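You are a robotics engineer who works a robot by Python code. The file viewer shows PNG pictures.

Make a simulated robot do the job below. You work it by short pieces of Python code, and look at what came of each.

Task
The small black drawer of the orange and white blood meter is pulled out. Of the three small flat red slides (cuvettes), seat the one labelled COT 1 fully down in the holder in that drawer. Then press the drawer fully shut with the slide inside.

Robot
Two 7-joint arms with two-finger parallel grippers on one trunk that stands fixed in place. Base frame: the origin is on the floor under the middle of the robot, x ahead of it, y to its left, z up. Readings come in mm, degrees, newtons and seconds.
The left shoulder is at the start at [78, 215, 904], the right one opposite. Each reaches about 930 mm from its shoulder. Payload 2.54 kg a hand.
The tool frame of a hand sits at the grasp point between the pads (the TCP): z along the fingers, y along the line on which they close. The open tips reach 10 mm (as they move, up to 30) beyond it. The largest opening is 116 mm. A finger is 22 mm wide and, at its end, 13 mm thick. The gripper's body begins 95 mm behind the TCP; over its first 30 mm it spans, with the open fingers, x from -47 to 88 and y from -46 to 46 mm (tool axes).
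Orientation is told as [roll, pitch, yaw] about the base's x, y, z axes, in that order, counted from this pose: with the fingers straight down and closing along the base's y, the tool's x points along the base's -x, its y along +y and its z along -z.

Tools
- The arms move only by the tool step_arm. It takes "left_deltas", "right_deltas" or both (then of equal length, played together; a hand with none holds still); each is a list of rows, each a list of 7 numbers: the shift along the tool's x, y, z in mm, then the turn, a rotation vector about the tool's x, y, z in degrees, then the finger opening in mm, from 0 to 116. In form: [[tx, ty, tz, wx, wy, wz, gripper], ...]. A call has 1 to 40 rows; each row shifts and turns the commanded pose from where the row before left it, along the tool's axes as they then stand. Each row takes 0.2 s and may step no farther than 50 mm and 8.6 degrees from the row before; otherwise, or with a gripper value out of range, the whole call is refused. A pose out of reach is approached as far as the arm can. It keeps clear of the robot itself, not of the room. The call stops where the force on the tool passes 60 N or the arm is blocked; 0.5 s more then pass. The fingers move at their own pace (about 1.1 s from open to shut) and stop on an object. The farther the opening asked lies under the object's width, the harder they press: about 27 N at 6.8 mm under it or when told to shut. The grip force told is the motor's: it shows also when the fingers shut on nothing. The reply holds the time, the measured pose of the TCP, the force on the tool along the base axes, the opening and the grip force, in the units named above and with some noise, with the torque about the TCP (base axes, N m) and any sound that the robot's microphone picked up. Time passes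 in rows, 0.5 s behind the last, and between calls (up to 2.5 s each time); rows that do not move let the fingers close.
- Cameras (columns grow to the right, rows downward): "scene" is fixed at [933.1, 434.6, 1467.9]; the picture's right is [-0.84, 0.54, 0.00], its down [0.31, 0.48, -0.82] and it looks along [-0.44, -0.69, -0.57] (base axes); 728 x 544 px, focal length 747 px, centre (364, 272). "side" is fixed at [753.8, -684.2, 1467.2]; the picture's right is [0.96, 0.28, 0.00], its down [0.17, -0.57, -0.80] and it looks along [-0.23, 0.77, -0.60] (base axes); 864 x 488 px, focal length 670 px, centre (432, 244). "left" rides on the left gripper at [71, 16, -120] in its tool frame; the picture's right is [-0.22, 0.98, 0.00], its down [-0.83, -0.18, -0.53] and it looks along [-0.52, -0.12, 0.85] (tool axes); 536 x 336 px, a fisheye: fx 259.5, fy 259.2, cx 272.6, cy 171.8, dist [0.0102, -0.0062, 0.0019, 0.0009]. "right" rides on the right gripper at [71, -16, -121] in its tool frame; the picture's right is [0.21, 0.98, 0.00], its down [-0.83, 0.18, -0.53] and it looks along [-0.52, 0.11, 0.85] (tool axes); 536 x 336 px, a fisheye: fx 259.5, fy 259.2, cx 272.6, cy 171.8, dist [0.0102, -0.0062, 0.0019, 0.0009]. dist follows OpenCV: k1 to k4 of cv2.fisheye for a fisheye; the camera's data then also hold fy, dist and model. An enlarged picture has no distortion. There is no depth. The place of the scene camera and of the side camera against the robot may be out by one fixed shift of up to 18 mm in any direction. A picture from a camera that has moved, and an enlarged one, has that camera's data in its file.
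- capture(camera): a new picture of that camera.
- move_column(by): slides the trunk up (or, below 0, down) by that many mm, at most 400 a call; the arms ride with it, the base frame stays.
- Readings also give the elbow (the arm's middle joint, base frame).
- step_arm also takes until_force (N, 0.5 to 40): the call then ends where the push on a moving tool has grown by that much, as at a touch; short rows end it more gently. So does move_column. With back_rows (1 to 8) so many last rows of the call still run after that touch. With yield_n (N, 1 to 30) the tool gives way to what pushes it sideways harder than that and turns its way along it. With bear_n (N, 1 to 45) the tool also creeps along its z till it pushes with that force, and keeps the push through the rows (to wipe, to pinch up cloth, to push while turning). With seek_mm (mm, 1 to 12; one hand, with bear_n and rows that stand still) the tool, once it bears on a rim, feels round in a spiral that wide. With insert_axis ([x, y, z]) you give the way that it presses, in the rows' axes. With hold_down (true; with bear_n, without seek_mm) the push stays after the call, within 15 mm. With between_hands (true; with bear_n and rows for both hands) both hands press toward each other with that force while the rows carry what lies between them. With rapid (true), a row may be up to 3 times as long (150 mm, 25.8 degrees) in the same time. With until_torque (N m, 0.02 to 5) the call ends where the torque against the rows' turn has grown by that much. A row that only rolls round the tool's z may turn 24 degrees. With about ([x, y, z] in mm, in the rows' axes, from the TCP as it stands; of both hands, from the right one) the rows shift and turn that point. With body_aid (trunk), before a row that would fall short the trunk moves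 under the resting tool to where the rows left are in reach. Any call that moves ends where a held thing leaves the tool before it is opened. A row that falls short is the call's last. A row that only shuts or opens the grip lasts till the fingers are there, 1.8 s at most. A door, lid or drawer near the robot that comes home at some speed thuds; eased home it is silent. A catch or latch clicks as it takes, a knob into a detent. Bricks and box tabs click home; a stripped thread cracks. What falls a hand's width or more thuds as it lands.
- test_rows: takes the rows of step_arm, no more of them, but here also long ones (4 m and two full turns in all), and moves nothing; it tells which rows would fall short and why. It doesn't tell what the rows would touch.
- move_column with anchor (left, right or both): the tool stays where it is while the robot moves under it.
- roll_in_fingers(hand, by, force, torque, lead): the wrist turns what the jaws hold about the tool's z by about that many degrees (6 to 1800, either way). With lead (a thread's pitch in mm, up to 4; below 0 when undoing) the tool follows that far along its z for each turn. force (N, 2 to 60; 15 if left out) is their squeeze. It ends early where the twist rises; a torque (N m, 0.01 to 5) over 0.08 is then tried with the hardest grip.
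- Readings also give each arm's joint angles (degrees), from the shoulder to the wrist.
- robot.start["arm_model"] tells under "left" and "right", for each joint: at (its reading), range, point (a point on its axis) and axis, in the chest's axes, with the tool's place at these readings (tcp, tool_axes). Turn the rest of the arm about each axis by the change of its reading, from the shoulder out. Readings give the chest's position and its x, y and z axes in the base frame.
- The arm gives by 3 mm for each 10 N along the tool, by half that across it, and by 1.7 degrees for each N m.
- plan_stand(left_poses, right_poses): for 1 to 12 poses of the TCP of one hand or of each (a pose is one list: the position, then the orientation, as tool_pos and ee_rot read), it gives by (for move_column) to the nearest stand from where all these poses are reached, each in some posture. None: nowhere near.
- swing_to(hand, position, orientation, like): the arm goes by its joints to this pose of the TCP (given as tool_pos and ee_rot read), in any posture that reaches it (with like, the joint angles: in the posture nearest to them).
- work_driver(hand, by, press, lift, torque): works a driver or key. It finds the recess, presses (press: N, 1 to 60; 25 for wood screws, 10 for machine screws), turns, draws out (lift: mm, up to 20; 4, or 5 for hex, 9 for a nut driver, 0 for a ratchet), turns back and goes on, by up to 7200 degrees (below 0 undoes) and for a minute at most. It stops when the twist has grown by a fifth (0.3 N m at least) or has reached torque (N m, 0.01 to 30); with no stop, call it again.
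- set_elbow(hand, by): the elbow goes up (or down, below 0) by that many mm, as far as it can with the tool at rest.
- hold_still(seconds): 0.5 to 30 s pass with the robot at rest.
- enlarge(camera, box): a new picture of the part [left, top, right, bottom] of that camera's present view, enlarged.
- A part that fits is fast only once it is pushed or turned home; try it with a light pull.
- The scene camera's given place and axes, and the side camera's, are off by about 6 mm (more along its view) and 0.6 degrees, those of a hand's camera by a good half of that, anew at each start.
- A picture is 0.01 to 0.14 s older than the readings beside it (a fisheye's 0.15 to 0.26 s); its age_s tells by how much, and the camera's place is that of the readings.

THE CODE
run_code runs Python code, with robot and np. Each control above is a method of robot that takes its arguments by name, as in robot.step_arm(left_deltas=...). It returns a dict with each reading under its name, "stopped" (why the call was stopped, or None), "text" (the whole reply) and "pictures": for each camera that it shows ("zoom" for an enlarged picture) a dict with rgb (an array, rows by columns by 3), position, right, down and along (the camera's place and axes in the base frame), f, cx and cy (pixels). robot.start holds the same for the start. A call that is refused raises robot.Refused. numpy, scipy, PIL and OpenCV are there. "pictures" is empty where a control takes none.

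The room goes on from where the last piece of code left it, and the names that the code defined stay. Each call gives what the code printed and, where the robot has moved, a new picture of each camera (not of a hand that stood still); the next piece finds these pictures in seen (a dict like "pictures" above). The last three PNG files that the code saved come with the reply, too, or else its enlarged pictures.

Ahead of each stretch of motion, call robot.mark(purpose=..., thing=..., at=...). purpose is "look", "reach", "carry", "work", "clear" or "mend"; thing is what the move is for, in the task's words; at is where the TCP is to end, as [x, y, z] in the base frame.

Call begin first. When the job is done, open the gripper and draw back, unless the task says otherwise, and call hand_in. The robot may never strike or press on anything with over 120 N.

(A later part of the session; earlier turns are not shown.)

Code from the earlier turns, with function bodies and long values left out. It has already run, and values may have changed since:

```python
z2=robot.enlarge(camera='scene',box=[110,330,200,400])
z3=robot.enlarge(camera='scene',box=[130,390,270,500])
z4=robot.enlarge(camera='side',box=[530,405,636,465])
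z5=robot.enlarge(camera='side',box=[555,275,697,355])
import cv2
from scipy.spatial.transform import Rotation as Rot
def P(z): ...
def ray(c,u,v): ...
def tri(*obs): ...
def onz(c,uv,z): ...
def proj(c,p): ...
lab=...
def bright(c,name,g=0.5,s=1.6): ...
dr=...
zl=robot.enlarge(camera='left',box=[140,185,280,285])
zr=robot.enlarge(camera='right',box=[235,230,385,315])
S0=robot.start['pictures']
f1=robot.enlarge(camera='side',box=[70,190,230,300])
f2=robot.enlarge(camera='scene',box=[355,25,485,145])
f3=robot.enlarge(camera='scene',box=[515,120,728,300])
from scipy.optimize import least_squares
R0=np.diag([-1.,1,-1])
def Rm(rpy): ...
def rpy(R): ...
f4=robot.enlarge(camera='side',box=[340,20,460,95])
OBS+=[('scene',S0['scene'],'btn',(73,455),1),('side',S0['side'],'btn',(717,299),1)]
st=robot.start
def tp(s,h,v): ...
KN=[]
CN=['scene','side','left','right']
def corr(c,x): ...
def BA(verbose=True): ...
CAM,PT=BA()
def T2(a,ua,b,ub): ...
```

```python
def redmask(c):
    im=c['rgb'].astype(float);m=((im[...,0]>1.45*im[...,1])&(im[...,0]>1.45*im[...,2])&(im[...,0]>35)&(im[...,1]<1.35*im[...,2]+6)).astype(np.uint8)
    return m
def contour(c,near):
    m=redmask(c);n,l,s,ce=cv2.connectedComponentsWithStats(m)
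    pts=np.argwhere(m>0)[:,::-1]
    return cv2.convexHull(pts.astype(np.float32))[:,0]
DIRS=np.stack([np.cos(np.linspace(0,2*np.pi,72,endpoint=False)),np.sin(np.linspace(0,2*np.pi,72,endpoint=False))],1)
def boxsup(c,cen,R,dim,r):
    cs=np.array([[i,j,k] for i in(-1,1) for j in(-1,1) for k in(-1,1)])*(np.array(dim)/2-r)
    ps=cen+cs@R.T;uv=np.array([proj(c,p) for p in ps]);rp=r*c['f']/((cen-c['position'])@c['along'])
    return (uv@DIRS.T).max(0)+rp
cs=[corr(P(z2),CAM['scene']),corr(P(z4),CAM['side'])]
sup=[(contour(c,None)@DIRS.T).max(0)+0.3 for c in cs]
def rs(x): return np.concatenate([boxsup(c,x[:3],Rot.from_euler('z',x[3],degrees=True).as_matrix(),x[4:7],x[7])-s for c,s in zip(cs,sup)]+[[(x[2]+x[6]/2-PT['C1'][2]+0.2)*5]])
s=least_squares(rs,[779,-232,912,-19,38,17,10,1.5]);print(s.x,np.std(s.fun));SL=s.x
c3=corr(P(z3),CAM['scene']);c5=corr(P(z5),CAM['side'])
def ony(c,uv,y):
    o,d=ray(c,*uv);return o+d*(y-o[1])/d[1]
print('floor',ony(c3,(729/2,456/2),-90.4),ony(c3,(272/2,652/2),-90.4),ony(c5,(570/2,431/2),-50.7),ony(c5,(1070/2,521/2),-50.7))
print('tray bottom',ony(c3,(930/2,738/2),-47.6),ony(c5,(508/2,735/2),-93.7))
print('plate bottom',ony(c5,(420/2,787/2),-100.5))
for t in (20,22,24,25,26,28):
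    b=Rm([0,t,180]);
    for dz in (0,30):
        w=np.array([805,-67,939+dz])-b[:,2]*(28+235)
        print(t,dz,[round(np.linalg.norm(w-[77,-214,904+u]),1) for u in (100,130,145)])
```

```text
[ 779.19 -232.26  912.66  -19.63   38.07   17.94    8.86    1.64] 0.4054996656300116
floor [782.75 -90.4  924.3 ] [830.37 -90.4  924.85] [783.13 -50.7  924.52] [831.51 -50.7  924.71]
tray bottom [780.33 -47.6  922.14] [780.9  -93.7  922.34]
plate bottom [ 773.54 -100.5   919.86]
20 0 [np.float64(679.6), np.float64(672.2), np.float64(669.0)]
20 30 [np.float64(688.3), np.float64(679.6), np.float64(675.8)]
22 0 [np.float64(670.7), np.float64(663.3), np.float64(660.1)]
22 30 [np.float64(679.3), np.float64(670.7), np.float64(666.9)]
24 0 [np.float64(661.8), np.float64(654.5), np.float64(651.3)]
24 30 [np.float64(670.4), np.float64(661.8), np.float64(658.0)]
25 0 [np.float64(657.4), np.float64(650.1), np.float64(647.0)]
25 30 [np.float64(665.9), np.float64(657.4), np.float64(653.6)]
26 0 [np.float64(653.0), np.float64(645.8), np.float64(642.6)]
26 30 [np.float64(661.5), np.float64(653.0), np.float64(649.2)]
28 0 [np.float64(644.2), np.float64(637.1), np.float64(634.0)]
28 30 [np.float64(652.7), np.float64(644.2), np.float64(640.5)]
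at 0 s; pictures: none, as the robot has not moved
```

```python
robot.mark(purpose='reach',thing='slide COT 1',at=[393.7,-275.6,1116.8])
cur=robot.move_column(by=135,anchor='right');print(cur['text'])
def pose(s): return np.array(s['right_tool_pos'],float),Rm(s['right_ee_rot'])
def rows_from(p,R,way):
    rows=[]
    for q,Q,g in way:
        rows.append([*map(float,R.T@(q-p)),*map(float,np.degrees(Rot.from_matrix(R.T@Q).as_rotvec())),float(g)]);p,R=q,Q
    return rows
def bez(ps,t):
    ps=[np.array(p,float) for p in ps]
    while len(ps)>1: ps=[a*(1-t)+b*t for a,b in zip(ps,ps[1:])]
    return ps[0]
def ease(n,k=3):
    v=np.array([min(1,(i+1)/(k+1),(n-i)/(k+1)) for i in range(n)]);return np.cumsum(v)/v.sum()
TILT=25;YAW=180+SL[3]
Rg=Rm([0,TILT,YAW]);ax=np.array([np.cos(np.radians(SL[3])),np.sin(np.radians(SL[3])),0])
corner=np.array([SL[0],SL[1],917.2-5.5])-3.5*ax   # lowest pad corner at the grasp
pg=corner-Rg@np.array([-11,0,29])
ppre=pg+np.array([0,0,40])-8*ax
print(pg,ppre)
p,R=pose(cur);e0=np.array(cur['right_ee_rot'])
way=[]
for s in ease(28):
    way.append((bez([p,p+[150,15,0],ppre+[-40,0,150],ppre],s),Rm(e0*(1-s)+s*np.array([0,TILT,YAW-360])),116+(34-116)*min(1,s*1.15)))
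rows=rows_from(p,R,way)
print(max(np.linalg.norm(r[:3]) for r in rows),max(np.linalg.norm(r[3:6]) for r in rows))
for q,Q,g in way[14:]+[(pg,Rg,0)]: print(q,q+Q@[-11,0,30],Q.T@(np.array([670.2,-225.1,992])-q),Q.T@(np.array([670.2,-285.1,992])-q))
print(robot.test_rows(right_deltas=rows)['text'])
```

```text
t: 2.5
left_tool_pos: [471.5, 99.6, 1285.2]
left_ee_rot: [-0.1, 0.0, 0.0]
left_wrist_force: [0.3, 0.0, -0.5]
left_moment: [0.0, 0.0, -0.01]
left_opening: 116.0
left_gripper_force: 0.1
left_joint angles: [159.0, 9.3, -133.0, 54.5, -23.8, 115.2, -146.8]
left_elbow: [214.5, 258.5, 1356.8]
right_tool_pos: [394.5, -274.8, 1117.3]
right_ee_rot: [-0.1, -0.1, 0.1]
right_wrist_force: [-0.3, 0.5, -0.3]
right_moment: [0.03, 0.03, -0.01]
right_opening: 116.2
right_gripper_force: 0.0
right_joint angles: [-5.3, 133.4, 35.7, 105.5, -40.5, 98.7, -144.0]
right_elbow: [117.6, -461.0, 1288.3]
trunk travel left (down, up): [-276.0, 13.0]
chest position: [48.0, 0.3, 1038.3]
chest axes: [[1.0, 0.0, 0.0], [0.0, 1.0, 0.0], [0.0, 0.0, 1.0]]
[ 773.74 -230.32  942.63] [ 766.21 -227.63  982.63]
18.83900063778315 8.053305019490121
[ 637.93 -243.25 1102.26] [ 636.77 -246.78 1070.53] [  0.72  25.29 113.53] [-54.85  43.57 100.22]
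[ 653.66 -241.   1097.52] [ 652.27 -243.84 1065.73] [ -5.52   8.07 107.54] [-57.86  34.12  94.03]
[ 668.73 -238.86 1091.92] [ 667.27 -241.01 1060.08] [-14.83  -6.36  99.58] [-62.92  26.95  86.25]
[ 683.08 -236.85 1085.4 ] [ 681.7  -238.36 1053.51] [-26.28 -17.38  89.63] [-69.23  22.54  76.91]
[ 696.63 -234.98 1077.87] [ 695.48 -235.93 1045.95] [-38.91 -24.59  77.79] [-75.92  21.17  66.12]
[ 709.32 -233.29 1069.28] [ 708.53 -233.77 1037.34] [-51.7  -27.79  64.22] [-82.11  22.91  54.03]
[ 721.08 -231.78 1059.55] [ 720.74 -231.92 1027.6 ] [-63.64 -27.01  49.15] [-86.93  27.66  40.89]
[ 731.84 -230.47 1048.62] [ 732.03 -230.41 1016.66] [-73.81 -22.47  32.87] [-89.61  35.11  26.95]
[ 741.55 -229.39 1036.41] [ 742.29 -229.27 1004.46] [-81.38 -14.58  15.69] [-89.47  44.78  12.49]
[ 750.13 -228.55 1022.85] [ 751.44 -228.53  990.93] [-85.63  -3.93  -2.06] [-85.97  56.07  -2.21]
[ 757.51 -227.97 1007.89] [ 759.37 -228.21  975.99] [-86.05   8.77 -20.08] [-78.73  68.23 -16.91]
[ 762.23 -227.72  995.69] [ 764.45 -228.25  963.82] [-83.62  19.15 -33.62] [-70.73  77.46 -27.81]
[ 764.96 -227.64  987.08] [ 767.41 -228.42  955.23] [-80.66  26.28 -42.6 ] [-64.16  83.46 -34.99]
[ 766.21 -227.63  982.63] [ 768.76 -228.54  950.79] [-78.77  29.86 -47.07] [-60.5   86.38 -38.55]
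[ 773.74 -230.32  942.63] [ 776.29 -231.23  910.79] [-69.11  29.86 -86.7 ] [-50.85  86.38 -78.18]
right hand would fall short: row 22, 25, 28 (row 22: joint 1, 2 at its end (1 is at the shoulder); short by 16.0 mm and 8.0 degrees; another posture of the arm reaches the last pose; with body_aid the robot looks for a place from which the rows are in reach)
at 3 s; pictures: scene, left, side
```

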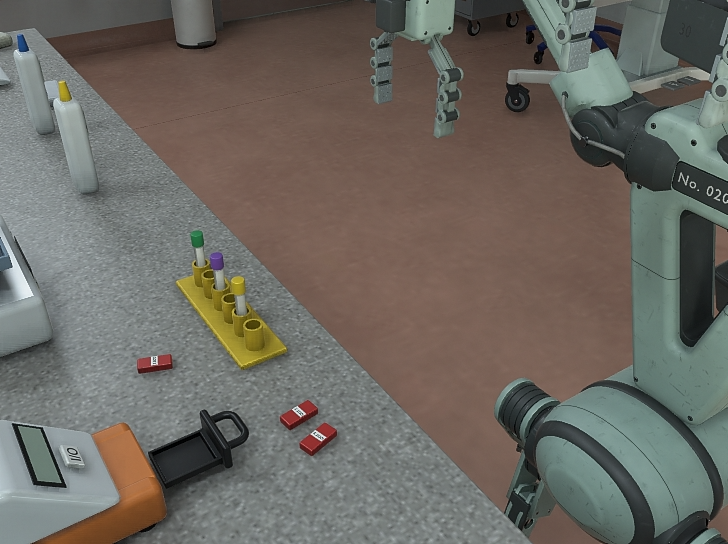

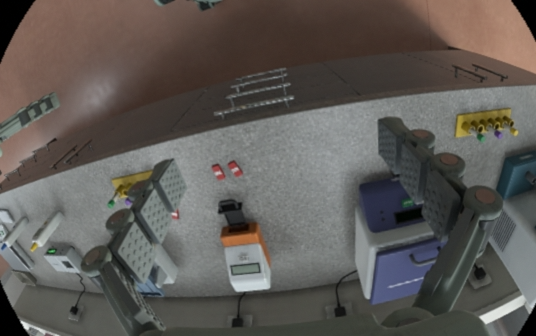

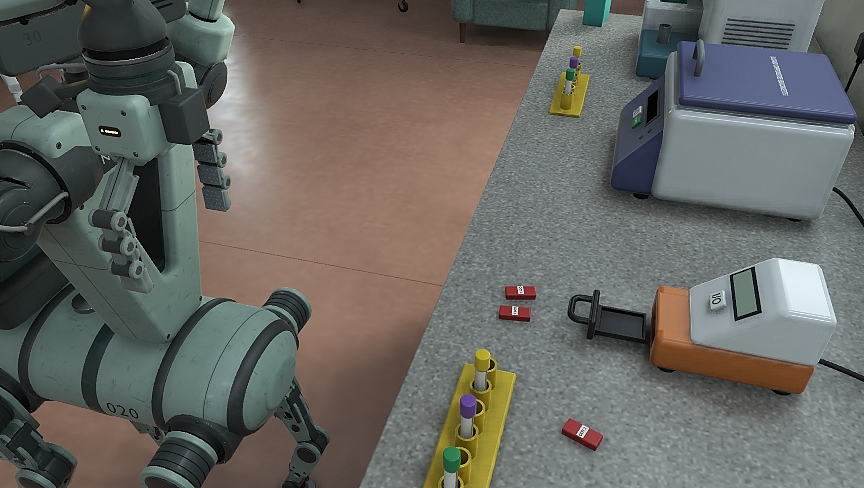

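```python
AM=robot.start['arm_model']['right'];LO,HI=np.array(AM['range']).T
def fk(q,ch):
    R=np.eye(3);t=np.zeros(3);js=[]
    for i in range(7):
        a=np.array(AM['axis'][i]);pt=np.array(AM['point'][i]);js.append(R@pt+t+ch)
        Ri=Rot.from_rotvec(a/np.linalg.norm(a)*np.radians(q[i]-AM['at'][i])).as_matrix()
        t=t+R@(pt-Ri@pt);R=R@Ri
    return R@np.array(AM['tcp'])+t+ch,R@np.array(AM['tool_axes']).T,np.array(js)
ch=np.array(cur['chest position']);q0=np.array(cur['right_joint angles'])
print(fk(q0,ch)[0],rpy(fk(q0,ch)[1]))
def ik(p,R,qi,j3):
    def r(q):
        a,B,_=fk(q,ch);return np.concatenate([a-p,300*Rot.from_matrix(B.T@R).as_rotvec(),[(q[2]-j3)*0.5]])
    s=least_squares(r,qi,bounds=(LO,HI));return s.x,s.cost
for j3 in (-140,-120,-100,-80,-60):
    print('grasp',j3,ik(pg,Rg,[100,15,j3,45,-40,60,20],j3))
for pm in ([620,-245,1110],[680,-235,1100],[730,-228,1090]):
  for j3 in (-130,-110,-90,-70):
    q1,c=ik(np.array(pm),Rg,[100,15,j3,45,-40,60,20],j3)
    tr=[fk(q0+(q1-q0)*s,ch) for s in np.linspace(0,1,21)]
    ps=np.array([t[0] for t in tr]);d=(ps[-1]-ps[0]);d/=np.linalg.norm(d)
    dev=np.linalg.norm(np.cross(ps-ps[0],d),axis=1).max()
    print(pm,q1,round(c,2),'dev',round(dev),'zmin',ps[:,2].min().round(),'mid',ps[10],'elbow',tr[-1][2][3])
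```

```text
[ 395.08 -275.56 1116.25] [-0.02 -0.04 -0.03]
grasp -140 (array([ 123.73,   18.75, -140.  ,   61.43,  -62.49,   60.49,   49.46]), np.float64(3.8603297568334656e-25))
grasp -120 (array([ 115.62,   25.08, -120.  ,   61.43,  -80.76,   70.09,   52.97]), np.float64(5.1413640737844366e-23))
grasp -100 (array([ 106.05,   28.21, -100.  ,   61.44,  -96.37,   79.45,   53.21]), np.float64(8.652086945022805e-23))
grasp -80 (array([  96.01,   28.21,  -80.  ,   61.44, -111.23,   88.28,   51.03]), np.float64(2.8465697349778434e-25))
grasp -60 (array([  86.44,   25.09,  -60.  ,   61.44, -126.96,   96.47,   46.48]), np.float64(1.3610587350076811e-25))
[620, -245, 1110] [ 148.09   34.6  -130.     86.23  -66.61   80.37   57.02] 0.0 dev 171 zmin 997.0 mid [ 490.31 -369.51 1002.91] elbow [ 245.82 -400.79 1283.5 ]
[620, -245, 1110] [ 135.75   40.28 -110.     86.23  -79.02   91.49   60.46] 0.0 dev 189 zmin 1000.0 mid [ 472.66 -414.52 1009.08] elbow [ 277.73 -426.64 1233.51]
[620, -245, 1110] [122.42  42.06 -90.    86.23 -89.84 101.91  61.48] 0.0 dev 204 zmin 1002.0 mid [ 458.72 -444.32 1015.08] elbow [ 308.69 -434.31 1184.82]
[620, -245, 1110] [ 109.09   40.29  -70.     86.23 -101.08  112.32   60.44] 0.0 dev 218 zmin 1001.0 mid [ 449.58 -465.71 1019.09] elbow [ 339.58 -426.67 1136.08]
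[680, -235, 1100] [ 140.59   27.7  -130.     73.16  -65.47   78.29   52.01] 0.0 dev 192 zmin 968.0 mid [ 518.36 -378.89  978.78] elbow [ 289.22 -363.83 1275.08]
[680, -235, 1100] [ 129.99   33.   -110.     73.17  -80.24   88.67   55.23] 0.0 dev 211 zmin 973.0 mid [ 502.63 -426.68  988.13] elbow [ 315.16 -389.57 1228.28]
[680, -235, 1100] [118.39  34.71 -90.    73.17 -93.53  98.71  55.77] 0.0 dev 230 zmin 977.0 mid [ 489.31 -460.84  996.43] elbow [ 341.16 -397.55 1180.53]
[680, -235, 1100] [ 106.79   33.01  -70.     73.17 -107.29  108.6    53.91] 0.0 dev 247 zmin 978.0 mid [ 480.32 -486.93 1002.41] elbow [ 366.85 -389.6  1132.61]
[730, -228, 1090] [ 133.78   21.42 -130.     59.77  -63.84   77.66   46.5 ] 0.0 dev 215 zmin 931.0 mid [ 540.81 -391.27  951.3 ] elbow [ 326.2  -328.21 1258.37]
[730, -228, 1090] [ 125.04   26.05 -110.     59.77  -80.56   86.71   49.43] 0.0 dev 235 zmin 942.0 mid [ 528.25 -439.63  964.63] elbow [ 346.15 -351.48 1218.02]
[730, -228, 1090] [115.37  27.58 -90.    59.77 -96.04  95.73  49.7 ] 0.0 dev 255 zmin 949.0 mid [ 516.71 -476.97  976.22] elbow [ 366.72 -358.98 1175.2 ]
[730, -228, 1090] [ 105.69   26.05  -70.     59.77 -111.91  104.48   47.49] 0.0 dev 275 zmin 954.0 mid [ 508.48 -507.21  985.38] elbow [ 386.85 -351.51 1132.16]
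at 3 s; pictures: none, as the robot has not moved
```

```python
print('bottle',onz(corr(S0['scene'],CAM['scene']),(87,190),908),'device',onz(corr(S0['scene'],CAM['scene']),(50,342),912))
for pm in ([660,-238,1110],[620,-245,1110],[560,-255,1110],[500,-262,1110]):
    q1,c=ik(np.array(pm),Rg,[100,15,-130,45,-40,60,20],-130)
    robot.mark(purpose='reach',thing='slide COT 1',at=pm)
    try:
        cur=robot.swing_to(hand='right',position=pm,orientation=[0,TILT,float(YAW)],like=[float(a) for a in q1]);print(cur['text']);break
    except robot.Refused as e: print(pm,e)
```

```text
bottle [ 721.47 -699.14  908.  ] device [ 869.07 -337.94  912.  ]
[660, -238, 1110] it found no way there; nothing moved
[620, -245, 1110] it found no way there; nothing moved
[560, -255, 1110] it found no way there; nothing moved
[500, -262, 1110] it found no way there; nothing moved
at 3 s; pictures: scene, side
```

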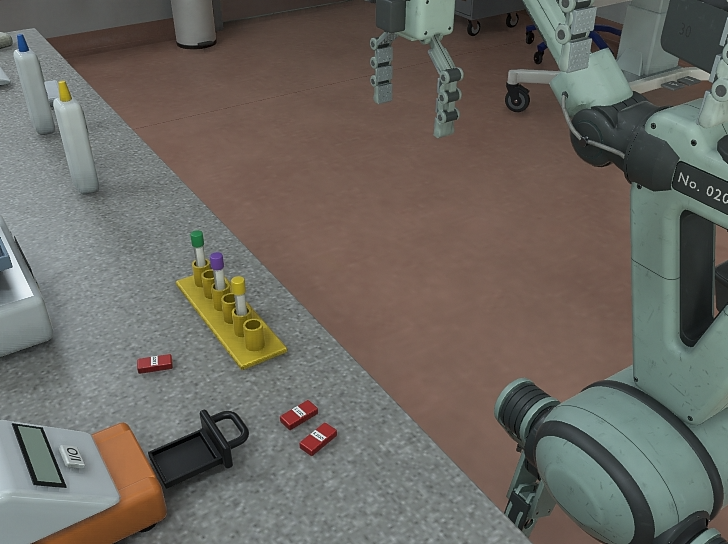

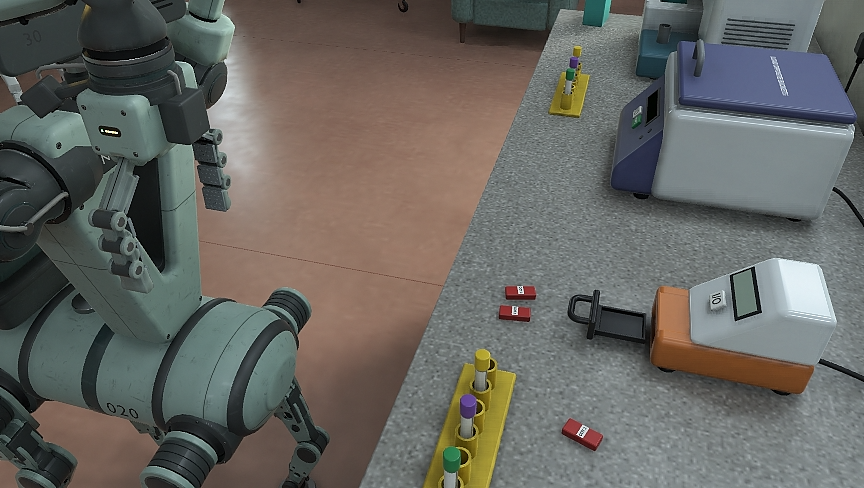

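```python
import itertools
def evalswing(q1):
    ps=np.array([fk(q0+(q1-q0)*s,ch)[0] for s in np.linspace(0,1,13)]);d=(ps[-1]-ps[0]);L=np.linalg.norm(d);d/=L
    t=np.clip((ps-ps[0])@d,0,L);dev=np.linalg.norm(ps-ps[0]-np.outer(t,d),axis=1).max()
    return dev,min(ps[0,2],ps[-1,2])-ps[:,2].min(),np.linalg.norm(np.diff(ps,axis=0),axis=1).sum(),ps
out=[]
for x,y,z,t,j3 in itertools.product((440,520,600),(-250,-350),(1020,1060,1120,1200),(10,25,45),(-140,-115,-90)):
    pm=np.array([x,y,z]);q1,c=ik(pm,Rm([0,t,YAW]),[140,40,j3,95,-70,85,55],j3)
    if c>0.01 or (np.minimum(q1-LO,HI-q1)<5).any(): continue
    dev,sink,L,ps=evalswing(q1)
    out.append((L+np.linalg.norm(pm-[700,-232,1080]),dev,sink,pm,t,q1))
ok=sorted([o for o in out if o[1]<190 and o[2]<50],key=lambda o:o[0])
for o in ok[:25]: print(round(o[0]),round(o[1]),round(o[2]),*o[3:])
print()
for o in sorted(out,key=lambda o:o[2])[:10]: print(round(o[0]),round(o[1]),round(o[2]),*o[3:])
```

```text
638 150 43 [ 440 -250 1060] 25 [131.18  61.19 -90.   124.55 -77.92 105.07  81.63]
639 149 39 [ 440 -250 1060] 10 [128.05  58.67 -90.   113.61 -67.78 108.8   77.17]
641 162 40 [ 520 -250 1020] 25 [ 139.93   54.53 -115.    116.12  -82.3    87.64   75.68]
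642 160 36 [ 520 -250 1020] 10 [ 137.04   51.07 -115.    103.91  -68.97   92.49   67.02]
644 174 41 [ 520 -250 1020] 25 [119.21  57.14 -90.   116.12 -89.52  99.81  76.55]
644 152 23 [ 440 -250 1020] 10 [123.39  61.12 -90.   118.35 -71.26 105.56  78.47]
644 143 38 [ 440 -250 1060] 10 [ 148.5    56.2  -115.    113.61  -61.72   98.36   72.12]
645 173 36 [ 520 -250 1020] 10 [117.85  53.69 -90.   103.91 -77.77 104.28  70.57]
645 143 40 [ 440 -250 1060] 25 [ 152.84   58.75 -115.    124.55  -72.78   94.08   78.73]
647 154 27 [ 440 -250 1020] 25 [125.97  63.46 -90.   129.33 -82.12 102.44  83.77]
648 146 21 [ 440 -250 1020] 10 [ 144.4    58.76 -115.    118.36  -65.74   95.3    74.37]
649 130 40 [ 440 -350 1060] 25 [131.18  75.51 -90.   121.76 -82.96 107.93  64.03]
652 148 25 [ 440 -250 1020] 25 [ 148.11   61.15 -115.    129.33  -77.6    91.83   81.86]
654 166 37 [ 520 -350 1020] 25 [119.21  69.93 -90.   113.49 -92.17  99.58  60.91]
657 133 25 [ 440 -350 1020] 25 [125.97  78.84 -90.   126.41 -86.48 104.27  65.05]
659 135 45 [ 440 -350 1060] 45 [132.46  82.69 -90.   137.14 -98.74 100.66  67.9 ]
661 167 37 [ 520 -350 1020] 10 [117.85  64.23 -90.   100.45 -81.62 106.79  56.28]
664 161 43 [ 520 -350 1020] 25 [ 140.3    68.24 -115.    113.5   -87.23   91.7    60.87]
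666 172 41 [ 520 -350 1020] 45 [ 117.4    77.05  -90.    129.41 -110.83   91.47   68.18]
668 159 44 [ 520 -350 1020] 10 [ 137.22   62.28 -115.    100.46  -74.66   97.85   54.36]
668 131 48 [ 440 -350 1060] 25 [ 153.44   74.2  -115.    121.77  -80.    101.92   63.1 ]
669 128 48 [ 440 -350 1060] 10 [ 148.92   68.81 -115.    110.05  -69.25  106.71   59.05]
672 135 30 [ 440 -350 1020] 10 [ 144.98   72.18 -115.    114.7   -72.76  103.7    60.33]
677 138 31 [ 440 -350 1020] 25 [ 148.89   77.8  -115.    126.41  -84.27   99.44   64.65]
685 142 37 [ 520 -250 1020] 10 [ 154.41   41.8  -140.    103.91  -56.62   78.69   59.93]

693 131 19 [ 440 -250 1020] 10 [ 163.93   49.92 -140.    118.36  -57.2    82.36   67.36]
648 146 21 [ 440 -250 1020] 10 [ 144.4    58.76 -115.    118.36  -65.74   95.3    74.37]
644 152 23 [ 440 -250 1020] 10 [123.39  61.12 -90.   118.35 -71.26 105.56  78.47]
652 148 25 [ 440 -250 1020] 25 [ 148.11   61.15 -115.    129.33  -77.6    91.83   81.86]
657 133 25 [ 440 -350 1020] 25 [125.97  78.84 -90.   126.41 -86.48 104.27  65.05]
647 154 27 [ 440 -250 1020] 25 [125.97  63.46 -90.   129.33 -82.12 102.44  83.77]
672 135 30 [ 440 -350 1020] 10 [ 144.98   72.18 -115.    114.7   -72.76  103.7    60.33]
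677 138 31 [ 440 -350 1020] 25 [ 148.89   77.8  -115.    126.41  -84.27   99.44   64.65]
685 144 36 [ 520 -250 1020] 25 [ 159.09   44.91 -140.    116.12  -72.07   72.02   72.08]
642 160 36 [ 520 -250 1020] 10 [ 137.04   51.07 -115.    103.91  -68.97   92.49   67.02]
at 3 s; pictures: none, as the robot has not moved
```

```python
done=False
for pm,t in (([490,-255,1050],15),([470,-260,1050],15),([445,-260,1045],15)):
    q1,c=ik(np.array(pm),Rm([0,t,YAW]),[140,40,-115,95,-70,85,55],-115);print(q1,evalswing(q1)[:3])
    robot.mark(purpose='reach',thing='slide COT 1',at=pm)
    try:
        cur=robot.swing_to(hand='right',position=pm,orientation=[0,t,float(YAW)],like=[float(a) for a in q1]);print(cur['text']);done=True;break
    except robot.Refused as e: print(pm,e)
if done:
    p,R=pose(cur);e0=np.array(cur['right_ee_rot']);way=[]
    for s in ease(14,2):
        way.append((bez([p,p+[130,15,25],ppre+[-25,0,135],ppre],s),Rm(e0*(1-s)+s*np.array([0,TILT,YAW])),116+(34-116)*min(1,s*1.5)))
    rows=rows_from(p,R,way)
    for q,Q,g in way: print(q,q+Q@[-11,0,30],Q.T@(np.array([670.2,-225.1,992])-q))
    print(robot.test_rows(right_deltas=rows)['text'])
```

```text
[ 143.96   54.11 -115.    110.14  -69.41   94.28   69.95] (np.float64(152.75917158130153), np.float64(44.189842901357224), np.float64(422.6079305667728))
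t: 8.3
left_tool_pos: [471.5, 99.4, 1285.5]
left_ee_rot: [-0.1, 0.0, 0.0]
left_wrist_force: [-0.1, -0.3, 0.6]
left_moment: [-0.01, -0.01, 0.0]
left_opening: 116.0
left_gripper_force: 0.1
left_joint angles: [159.0, 9.3, -132.9, 54.4, -23.8, 115.3, -146.8]
left_elbow: [214.5, 258.5, 1356.8]
right_tool_pos: [490.0, -255.5, 1049.0]
right_ee_rot: [0.1, 15.1, 160.3]
right_wrist_force: [-0.2, -0.4, -0.1]
right_moment: [-0.01, -0.01, 0.0]
right_opening: 116.2
right_gripper_force: 0.1
right_joint angles: [141.1, 54.8, -111.4, 110.3, -70.8, 96.0, 70.8]
right_elbow: [219.8, -488.4, 1204.9]
trunk travel left (down, up): [-276.0, 13.0]
chest position: [48.0, 0.3, 1038.4]
chest axes: [[1.0, 0.0, 0.0], [0.0, 1.0, 0.0], [0.0, 0.0, 1.0]]
[ 500.81 -254.26 1051.12] [ 498.3  -253.41 1019.28] [128.62 -84.71  96.54]
[ 522.27 -251.8  1055.52] [ 520.04 -251.06 1023.66] [107.85 -75.15  96.71]
[ 553.86 -248.23 1062.14] [ 552.07 -247.63 1030.24] [ 77.21 -61.11  96.4 ]
[ 584.49 -244.82 1068.16] [ 583.13 -244.37 1036.24] [ 47.61 -47.56  94.91]
[ 613.83 -241.61 1072.9 ] [ 612.91 -241.31 1040.97] [ 19.55 -34.63  91.73]
[ 641.6  -238.64 1075.68] [ 641.11 -238.49 1043.74] [ -6.43 -22.46  86.36]
[ 667.48 -235.94 1075.82] [ 667.42 -235.95 1043.86] [-29.75 -11.19  78.35]
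[ 691.17 -233.56 1072.61] [ 691.55 -233.72 1040.66] [-49.84  -0.96  67.27]
[ 712.38 -231.52 1065.39] [ 713.19 -231.83 1033.45] [-66.05   8.1   52.71]
[ 730.78 -229.88 1053.47] [ 732.03 -230.34 1021.55] [-77.74  15.85  34.32]
[ 746.09 -228.65 1036.16] [ 747.78 -229.26 1004.26] [-84.22  22.16  11.74]
[ 758.   -227.89 1012.77] [ 760.12 -228.65  980.9 ] [-84.81  26.87 -15.3 ]
[ 763.9  -227.66  993.47] [ 766.31 -228.52  961.62] [-81.56  29.07 -35.94]
[ 766.21 -227.63  982.63] [ 768.76 -228.54  950.79] [-78.77  29.86 -47.07]
every row is in reach
at 8 s; pictures: scene, right, side
```

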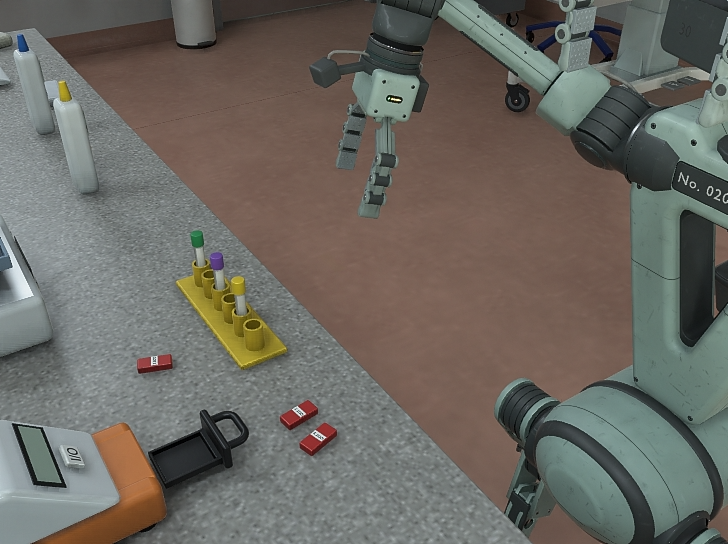

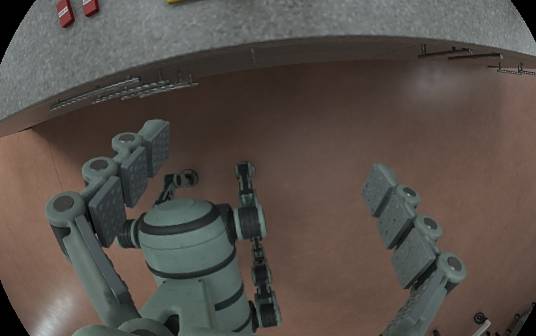

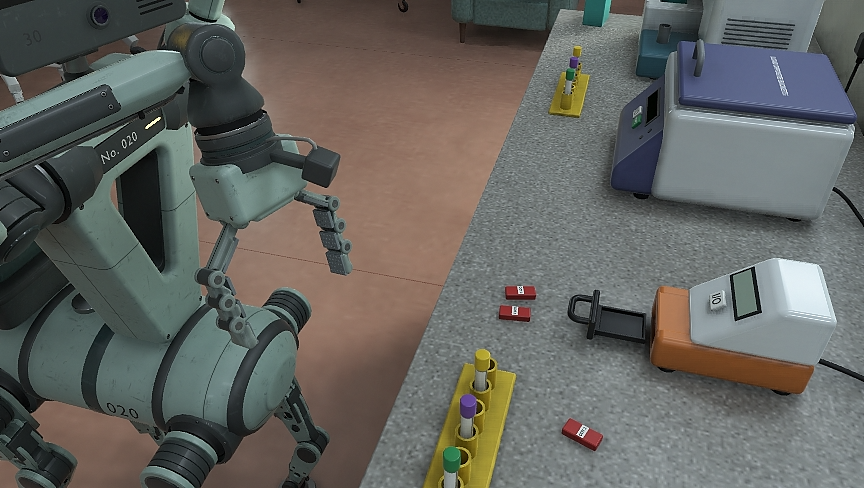

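```python
robot.mark(purpose='reach',thing='slide COT 1',at=[float(a) for a in ppre])
cur=robot.step_arm(right_deltas=rows)
def show(s): print('\n'.join(l for l in s['text'].split('\n') if not l.startswith(('left','chest axes','trunk'))),'\nstopped:',s['stopped'])
show(cur);spre=cur
def zoom(cam,p,w,h=None):
    c=corr(S0[cam],CAM[cam]);u,v=proj(c,p);H,W=c['rgb'].shape[:2];h=h or w*H/W
    l=min(max(0,u-w/2),W-w);t=min(max(0,v-h/2),H-h)
    return P(robot.enlarge(camera=cam,box=[int(l),int(t),int(l+w),int(t+h)]))
g1=zoom('scene',[778,-231,940],130);g2=zoom('side',[778,-231,940],170)
g3=P(robot.enlarge(camera='right',box=[200,60,340,190]))
```

```text
t: 11.5
right_tool_pos: [764.7, -225.8, 980.5]
right_ee_rot: [-0.1, 25.0, 160.3]
right_wrist_force: [-0.1, -0.4, -1.4]
right_moment: [-0.02, -0.04, -0.01]
right_opening: 33.9
right_gripper_force: 0.0
right_joint angles: [116.6, 26.0, -114.2, 61.5, -83.3, 75.7, 52.6]
right_elbow: [367.1, -352.7, 1178.2]
right joints allow a turn about the tool's z of: [120.0, -220.0]
chest position: [48.9, 0.6, 1039.9] 
stopped: None
at 11 s; pictures: scene, right, side, 055_zoom.png, 056_zoom.png, 057_zoom.png
```

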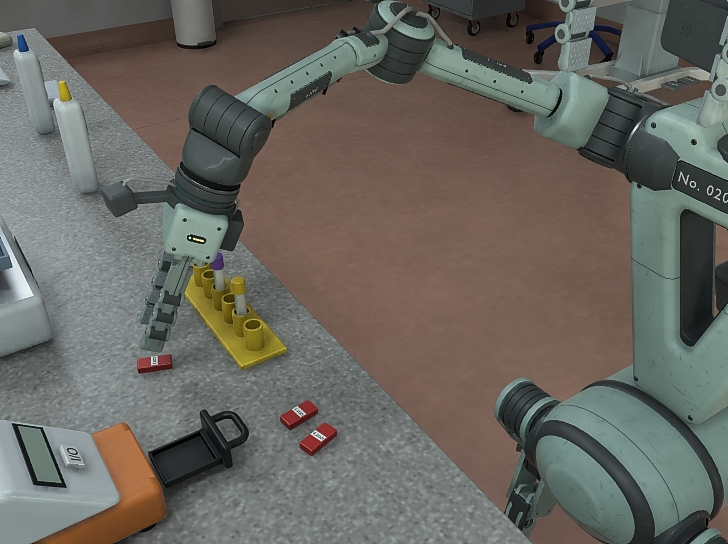

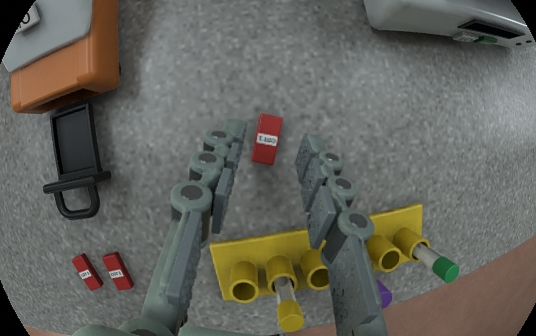

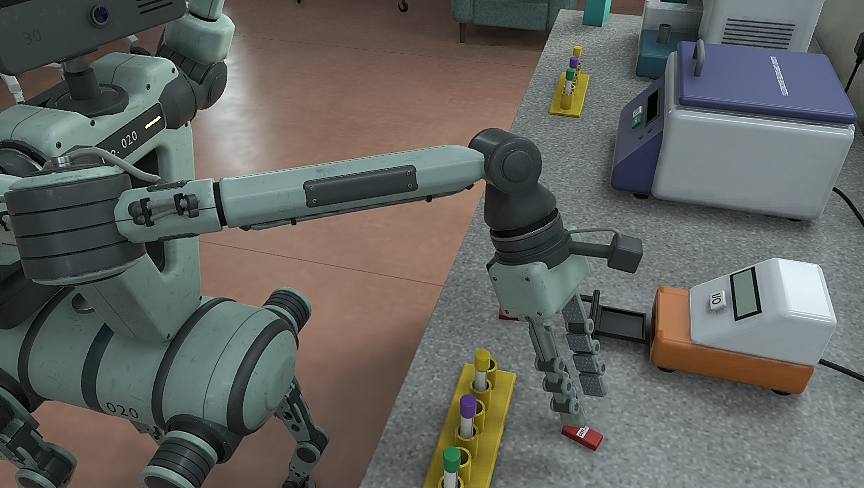

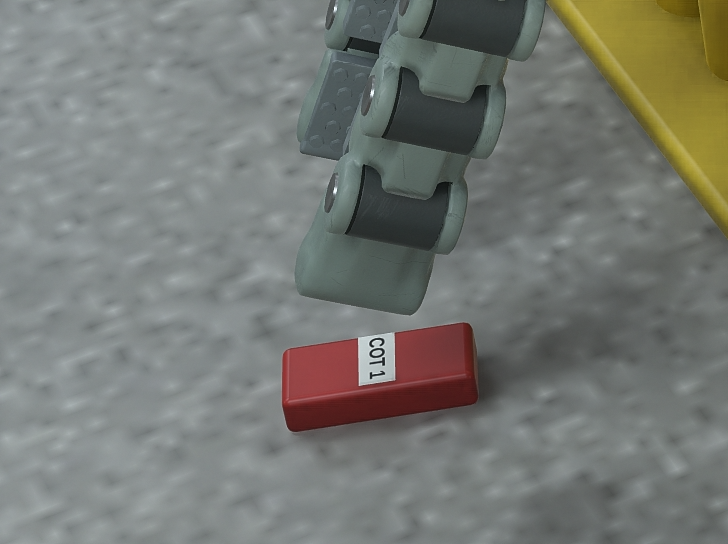

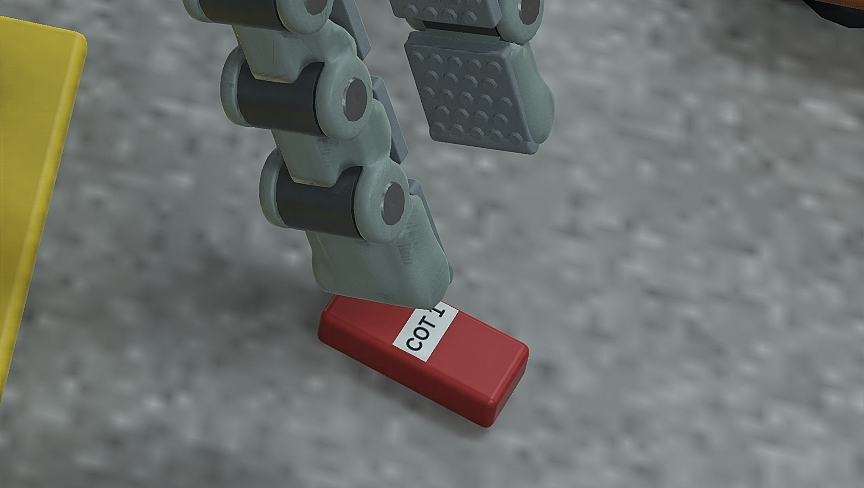

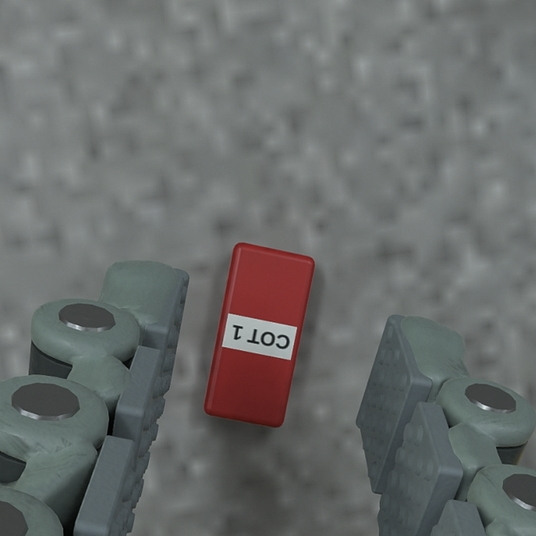

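```python
for i,uv in enumerate([(291,360),(297,326),(222,346),(228,313)]): OBS.append(('right',g3,f'L1{i}',uv,4))
OBS+=[('side',g2,'padA',(531,153),3),('right',g3,'padA',(188,273),3),('scene',g1,'padB',(301,153),3),('right',g3,'padB',(389,315),3),('side',g2,'padB',(453,273),4)]
OBS+=[('side',g2,'pinB',(393,203),2),('right',g3,'pinB',(490,397),2),('scene',g1,'pinB',(331,12),4),('scene',g1,'pinA',(331,193),2),('right',g3,'pinA',(86,316),2),('side',g2,'pinA',(530,5),4)]
CAM,PT=BA(False)
p,R=pose(cur)
for k in ['padA','padB','pinA','pinB','C1']: print(k,PT[k],R.T@(PT[k]-p))
print(CAM)
def onplane(c,uv,p0,n):
    o,d=ray(c,*uv);return o+d*((p0-o)@n)/(d@n)
for uv in [(431,138),(531,153),(405,44),(500,55)]:
    q=onplane(corr(g2,CAM['side']),uv,PT['padA'],R[:,1]);print(q,R.T@(q-p))
print(R.T@(g3['position']-p),R.T@(seen['right']['position']-p))
g4=P(robot.enlarge(camera='right',box=[20,90,140,225]))
c=robot.capture(camera='right');print(c['text'])
```

```text
padA [ 792.53 -217.54  959.72] [ 12.44 -17.11  28.76]
padB [ 780.69 -250.92  959.37] [12.39 18.31 29.06]
pinA [ 787.36 -202.37  984.74] [ 13.97 -29.69   1.89]
pinB [ 766.9  -259.29  984.66] [13.86 30.8   1.82]
C1 [ 779.2  -230.94  918.33] [-12.33   0.07  62.85]
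{'scene': array([  3.01, -12.35,  -4.9 ,   0.01,   0.4 ,   0.34]), 'side': array([-6.7 , -5.22, -6.14, -0.01,  0.57,  0.08]), 'left': array([ 0.11,  0.83,  1.21,  0.04,  0.05, -0.06]), 'right': array([ 0.72, -2.17,  3.78, -0.04, -0.15,  0.  ])}
[ 773.75 -210.82  950.44] [ -9.56 -17.11  28.74]
[ 792.35 -217.48  959.53] [ 12.19 -17.11  28.85]
[ 765.44 -207.88  972.03] [ -8.42 -17.11   5.45]
[ 782.94 -214.15  980.96] [ 12.2  -17.11   5.22]
[  71.56  -14.9  -122.4 ] [  71.56  -14.9  -122.4 ]
taken
at 11 s; pictures: 059_zoom.png
```

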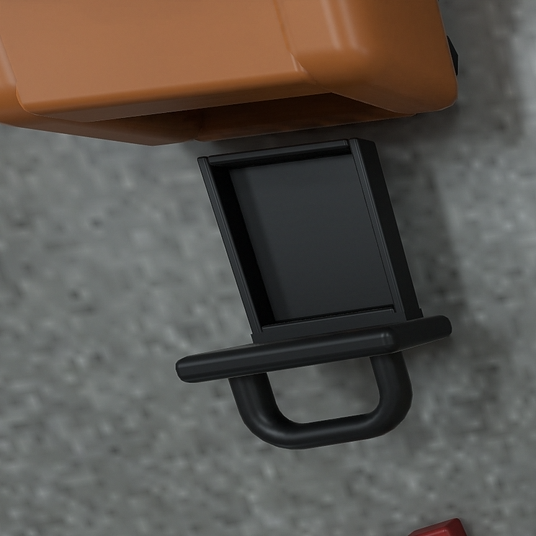

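```python
p,R=pose(cur);d=np.array([7.7,-2.15,-36.7])
way=[(p+d*s,R,34) for s in ease(6,2)]
robot.mark(purpose='reach',thing='slide COT 1',at=[float(a) for a in p+d])
cur=robot.step_arm(right_deltas=rows_from(p,R,way));show(cur);print(p+d)
g1=zoom('scene',[778,-231,925],121);g2=zoom('side',[778,-231,925],144)
g3=P(robot.enlarge(camera='right',box=[205,90,335,210]))
```

```text
t: 13.1
right_tool_pos: [773.4, -229.6, 946.4]
right_ee_rot: [-0.1, 25.0, 160.4]
right_wrist_force: [0.8, 1.1, 0.1]
right_moment: [-0.01, 0.02, 0.05]
right_opening: 33.9
right_gripper_force: 0.2
right_joint angles: [113.4, 26.0, -114.8, 61.4, -84.8, 72.6, 53.4]
right_elbow: [378.7, -350.5, 1159.4]
right joints allow a turn about the tool's z of: [120.0, -220.0]
chest position: [48.9, 0.6, 1039.9] 
stopped: None
[ 772.4  -227.95  943.8 ]
at 13 s; pictures: scene, right, side, 062_zoom.png, 063_zoom.png, 064_zoom.png
```

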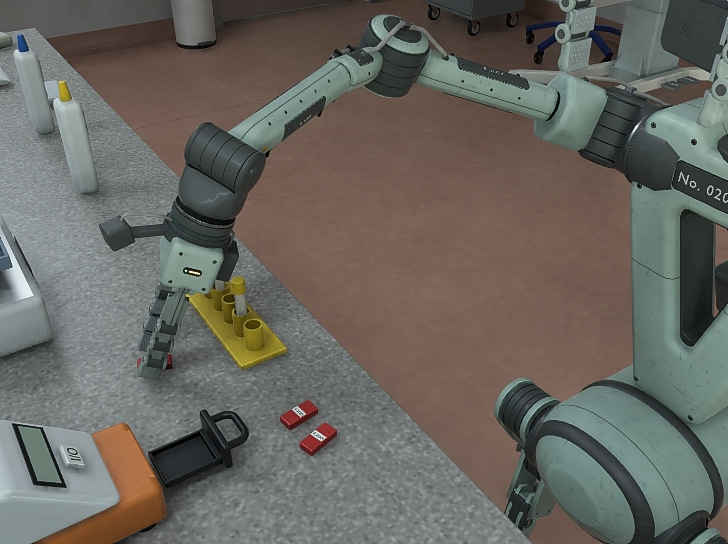

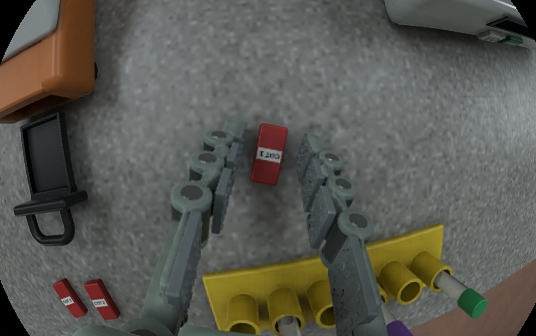

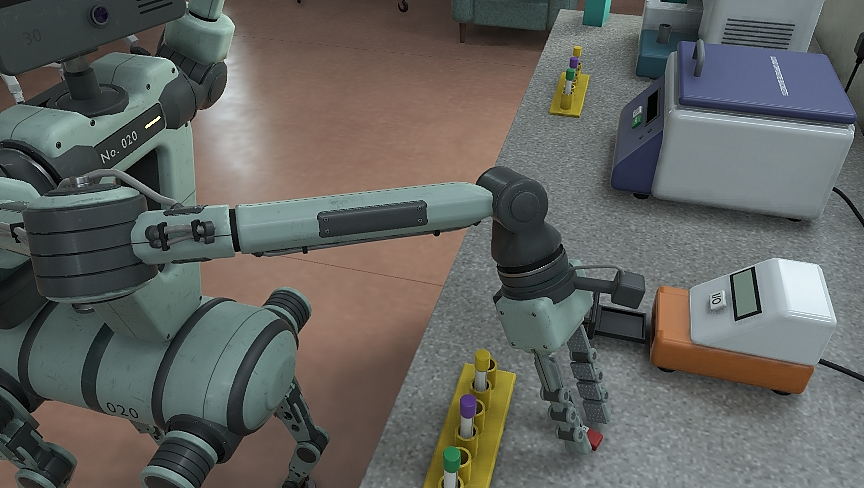

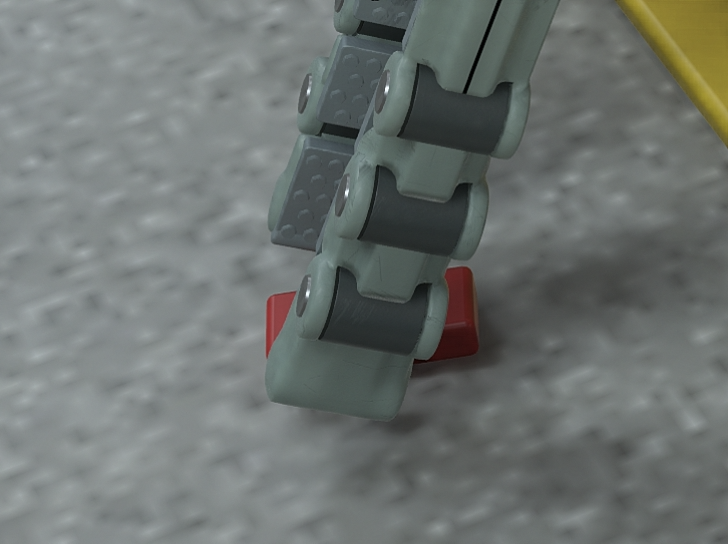

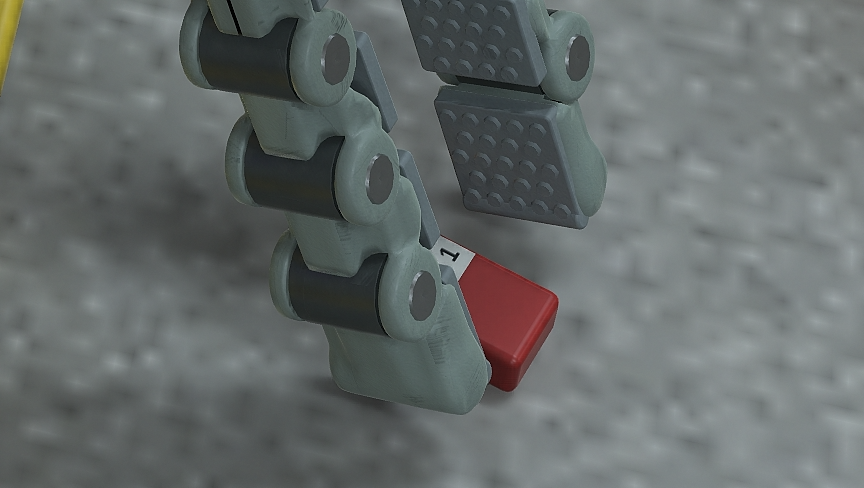

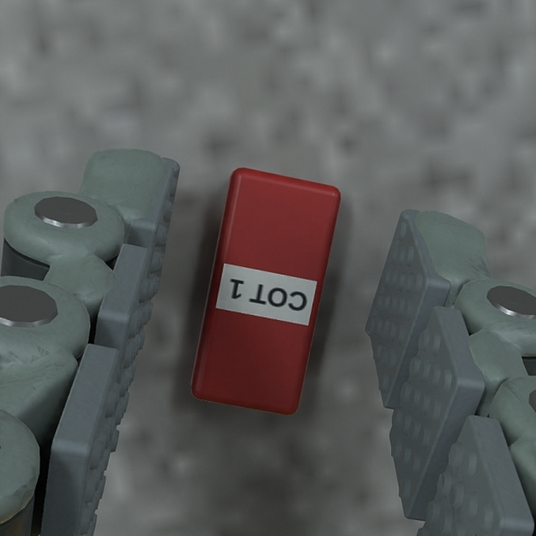

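```python
def T(*obs): return tri(*[(corr(c,CAM[n]),uv) for n,c,uv in obs])
p,R=pose(cur)
for k,o in {'padA':[('side',g2,(580,228)),('right',g3,(179,163))],'padB':[('scene',g1,(272,243)),('right',g3,(403,209)),('side',g2,(492,371))],
 'pinA':[('scene',g1,(303,294)),('side',g2,(577,57))],'pinB':[('scene',g1,(305,92)),('side',g2,(423,295))]}.items():
    q,e=T(*o);print(k,q,e,R.T@(q-p),q-PT[k])
    if k=='padA': pa=q
print(onplane(corr(g2,CAM['side']),(465,207),pa,R[:,1]))
print(R.T@(PT['C1']-p),R.T@(g3['position']-p))
```

```text
padA [ 801.55 -217.85  922.05] [0.17 0.17] [ 10.17 -20.45  31.64] [  9.01  -0.31 -37.67]
padB [ 789.62 -251.77  923.27] [0.4  0.53 0.34] [10.81 15.5  30.54] [  8.93  -0.85 -36.11]
pinA [ 795.82 -204.53  948.7 ] [0.1 0.1] [ 12.5  -31.13   3.34] [  8.46  -2.16 -36.04]
pinB [ 775.8  -260.53  948.41] [0. 0.] [12.3  28.34  3.47] [  8.9   -1.23 -36.25]
[ 782.77 -211.17  913.04]
[-6.5  -0.63 27.94] [  69.82  -18.43 -120.34]
at 13 s; pictures: none, as the robot has not moved
```

```python
robot.mark(purpose='reach',thing='slide COT 1',at=[float(a) for a in p])
cur=robot.step_arm(right_deltas=[[0,0,0,0,0,0,13.5]]);show(cur);sgrip=cur
g1=zoom('scene',[778,-231,925],121);g2=zoom('side',[778,-231,925],144)
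g3=P(robot.enlarge(camera='right',box=[205,90,335,210]))
```

```text
t: 14.1
right_tool_pos: [773.4, -229.8, 946.4]
right_ee_rot: [-0.1, 25.0, 160.4]
right_wrist_force: [0.1, -0.1, -1.1]
right_mean force: [0.06, 0.26, 0.01]
right_moment: [-0.01, 0.02, -0.01]
right_opening: 17.9
right_gripper_force: 15.9
right_joint angles: [113.4, 26.0, -114.8, 61.4, -84.8, 72.6, 53.4]
right_elbow: [378.7, -350.5, 1159.4]
right joints allow a turn about the tool's z of: [120.0, -220.0]
chest position: [48.9, 0.6, 1039.9] 
stopped: None
at 14 s; pictures: scene, right, side, 067_zoom.png, 068_zoom.png, 069_zoom.png
```

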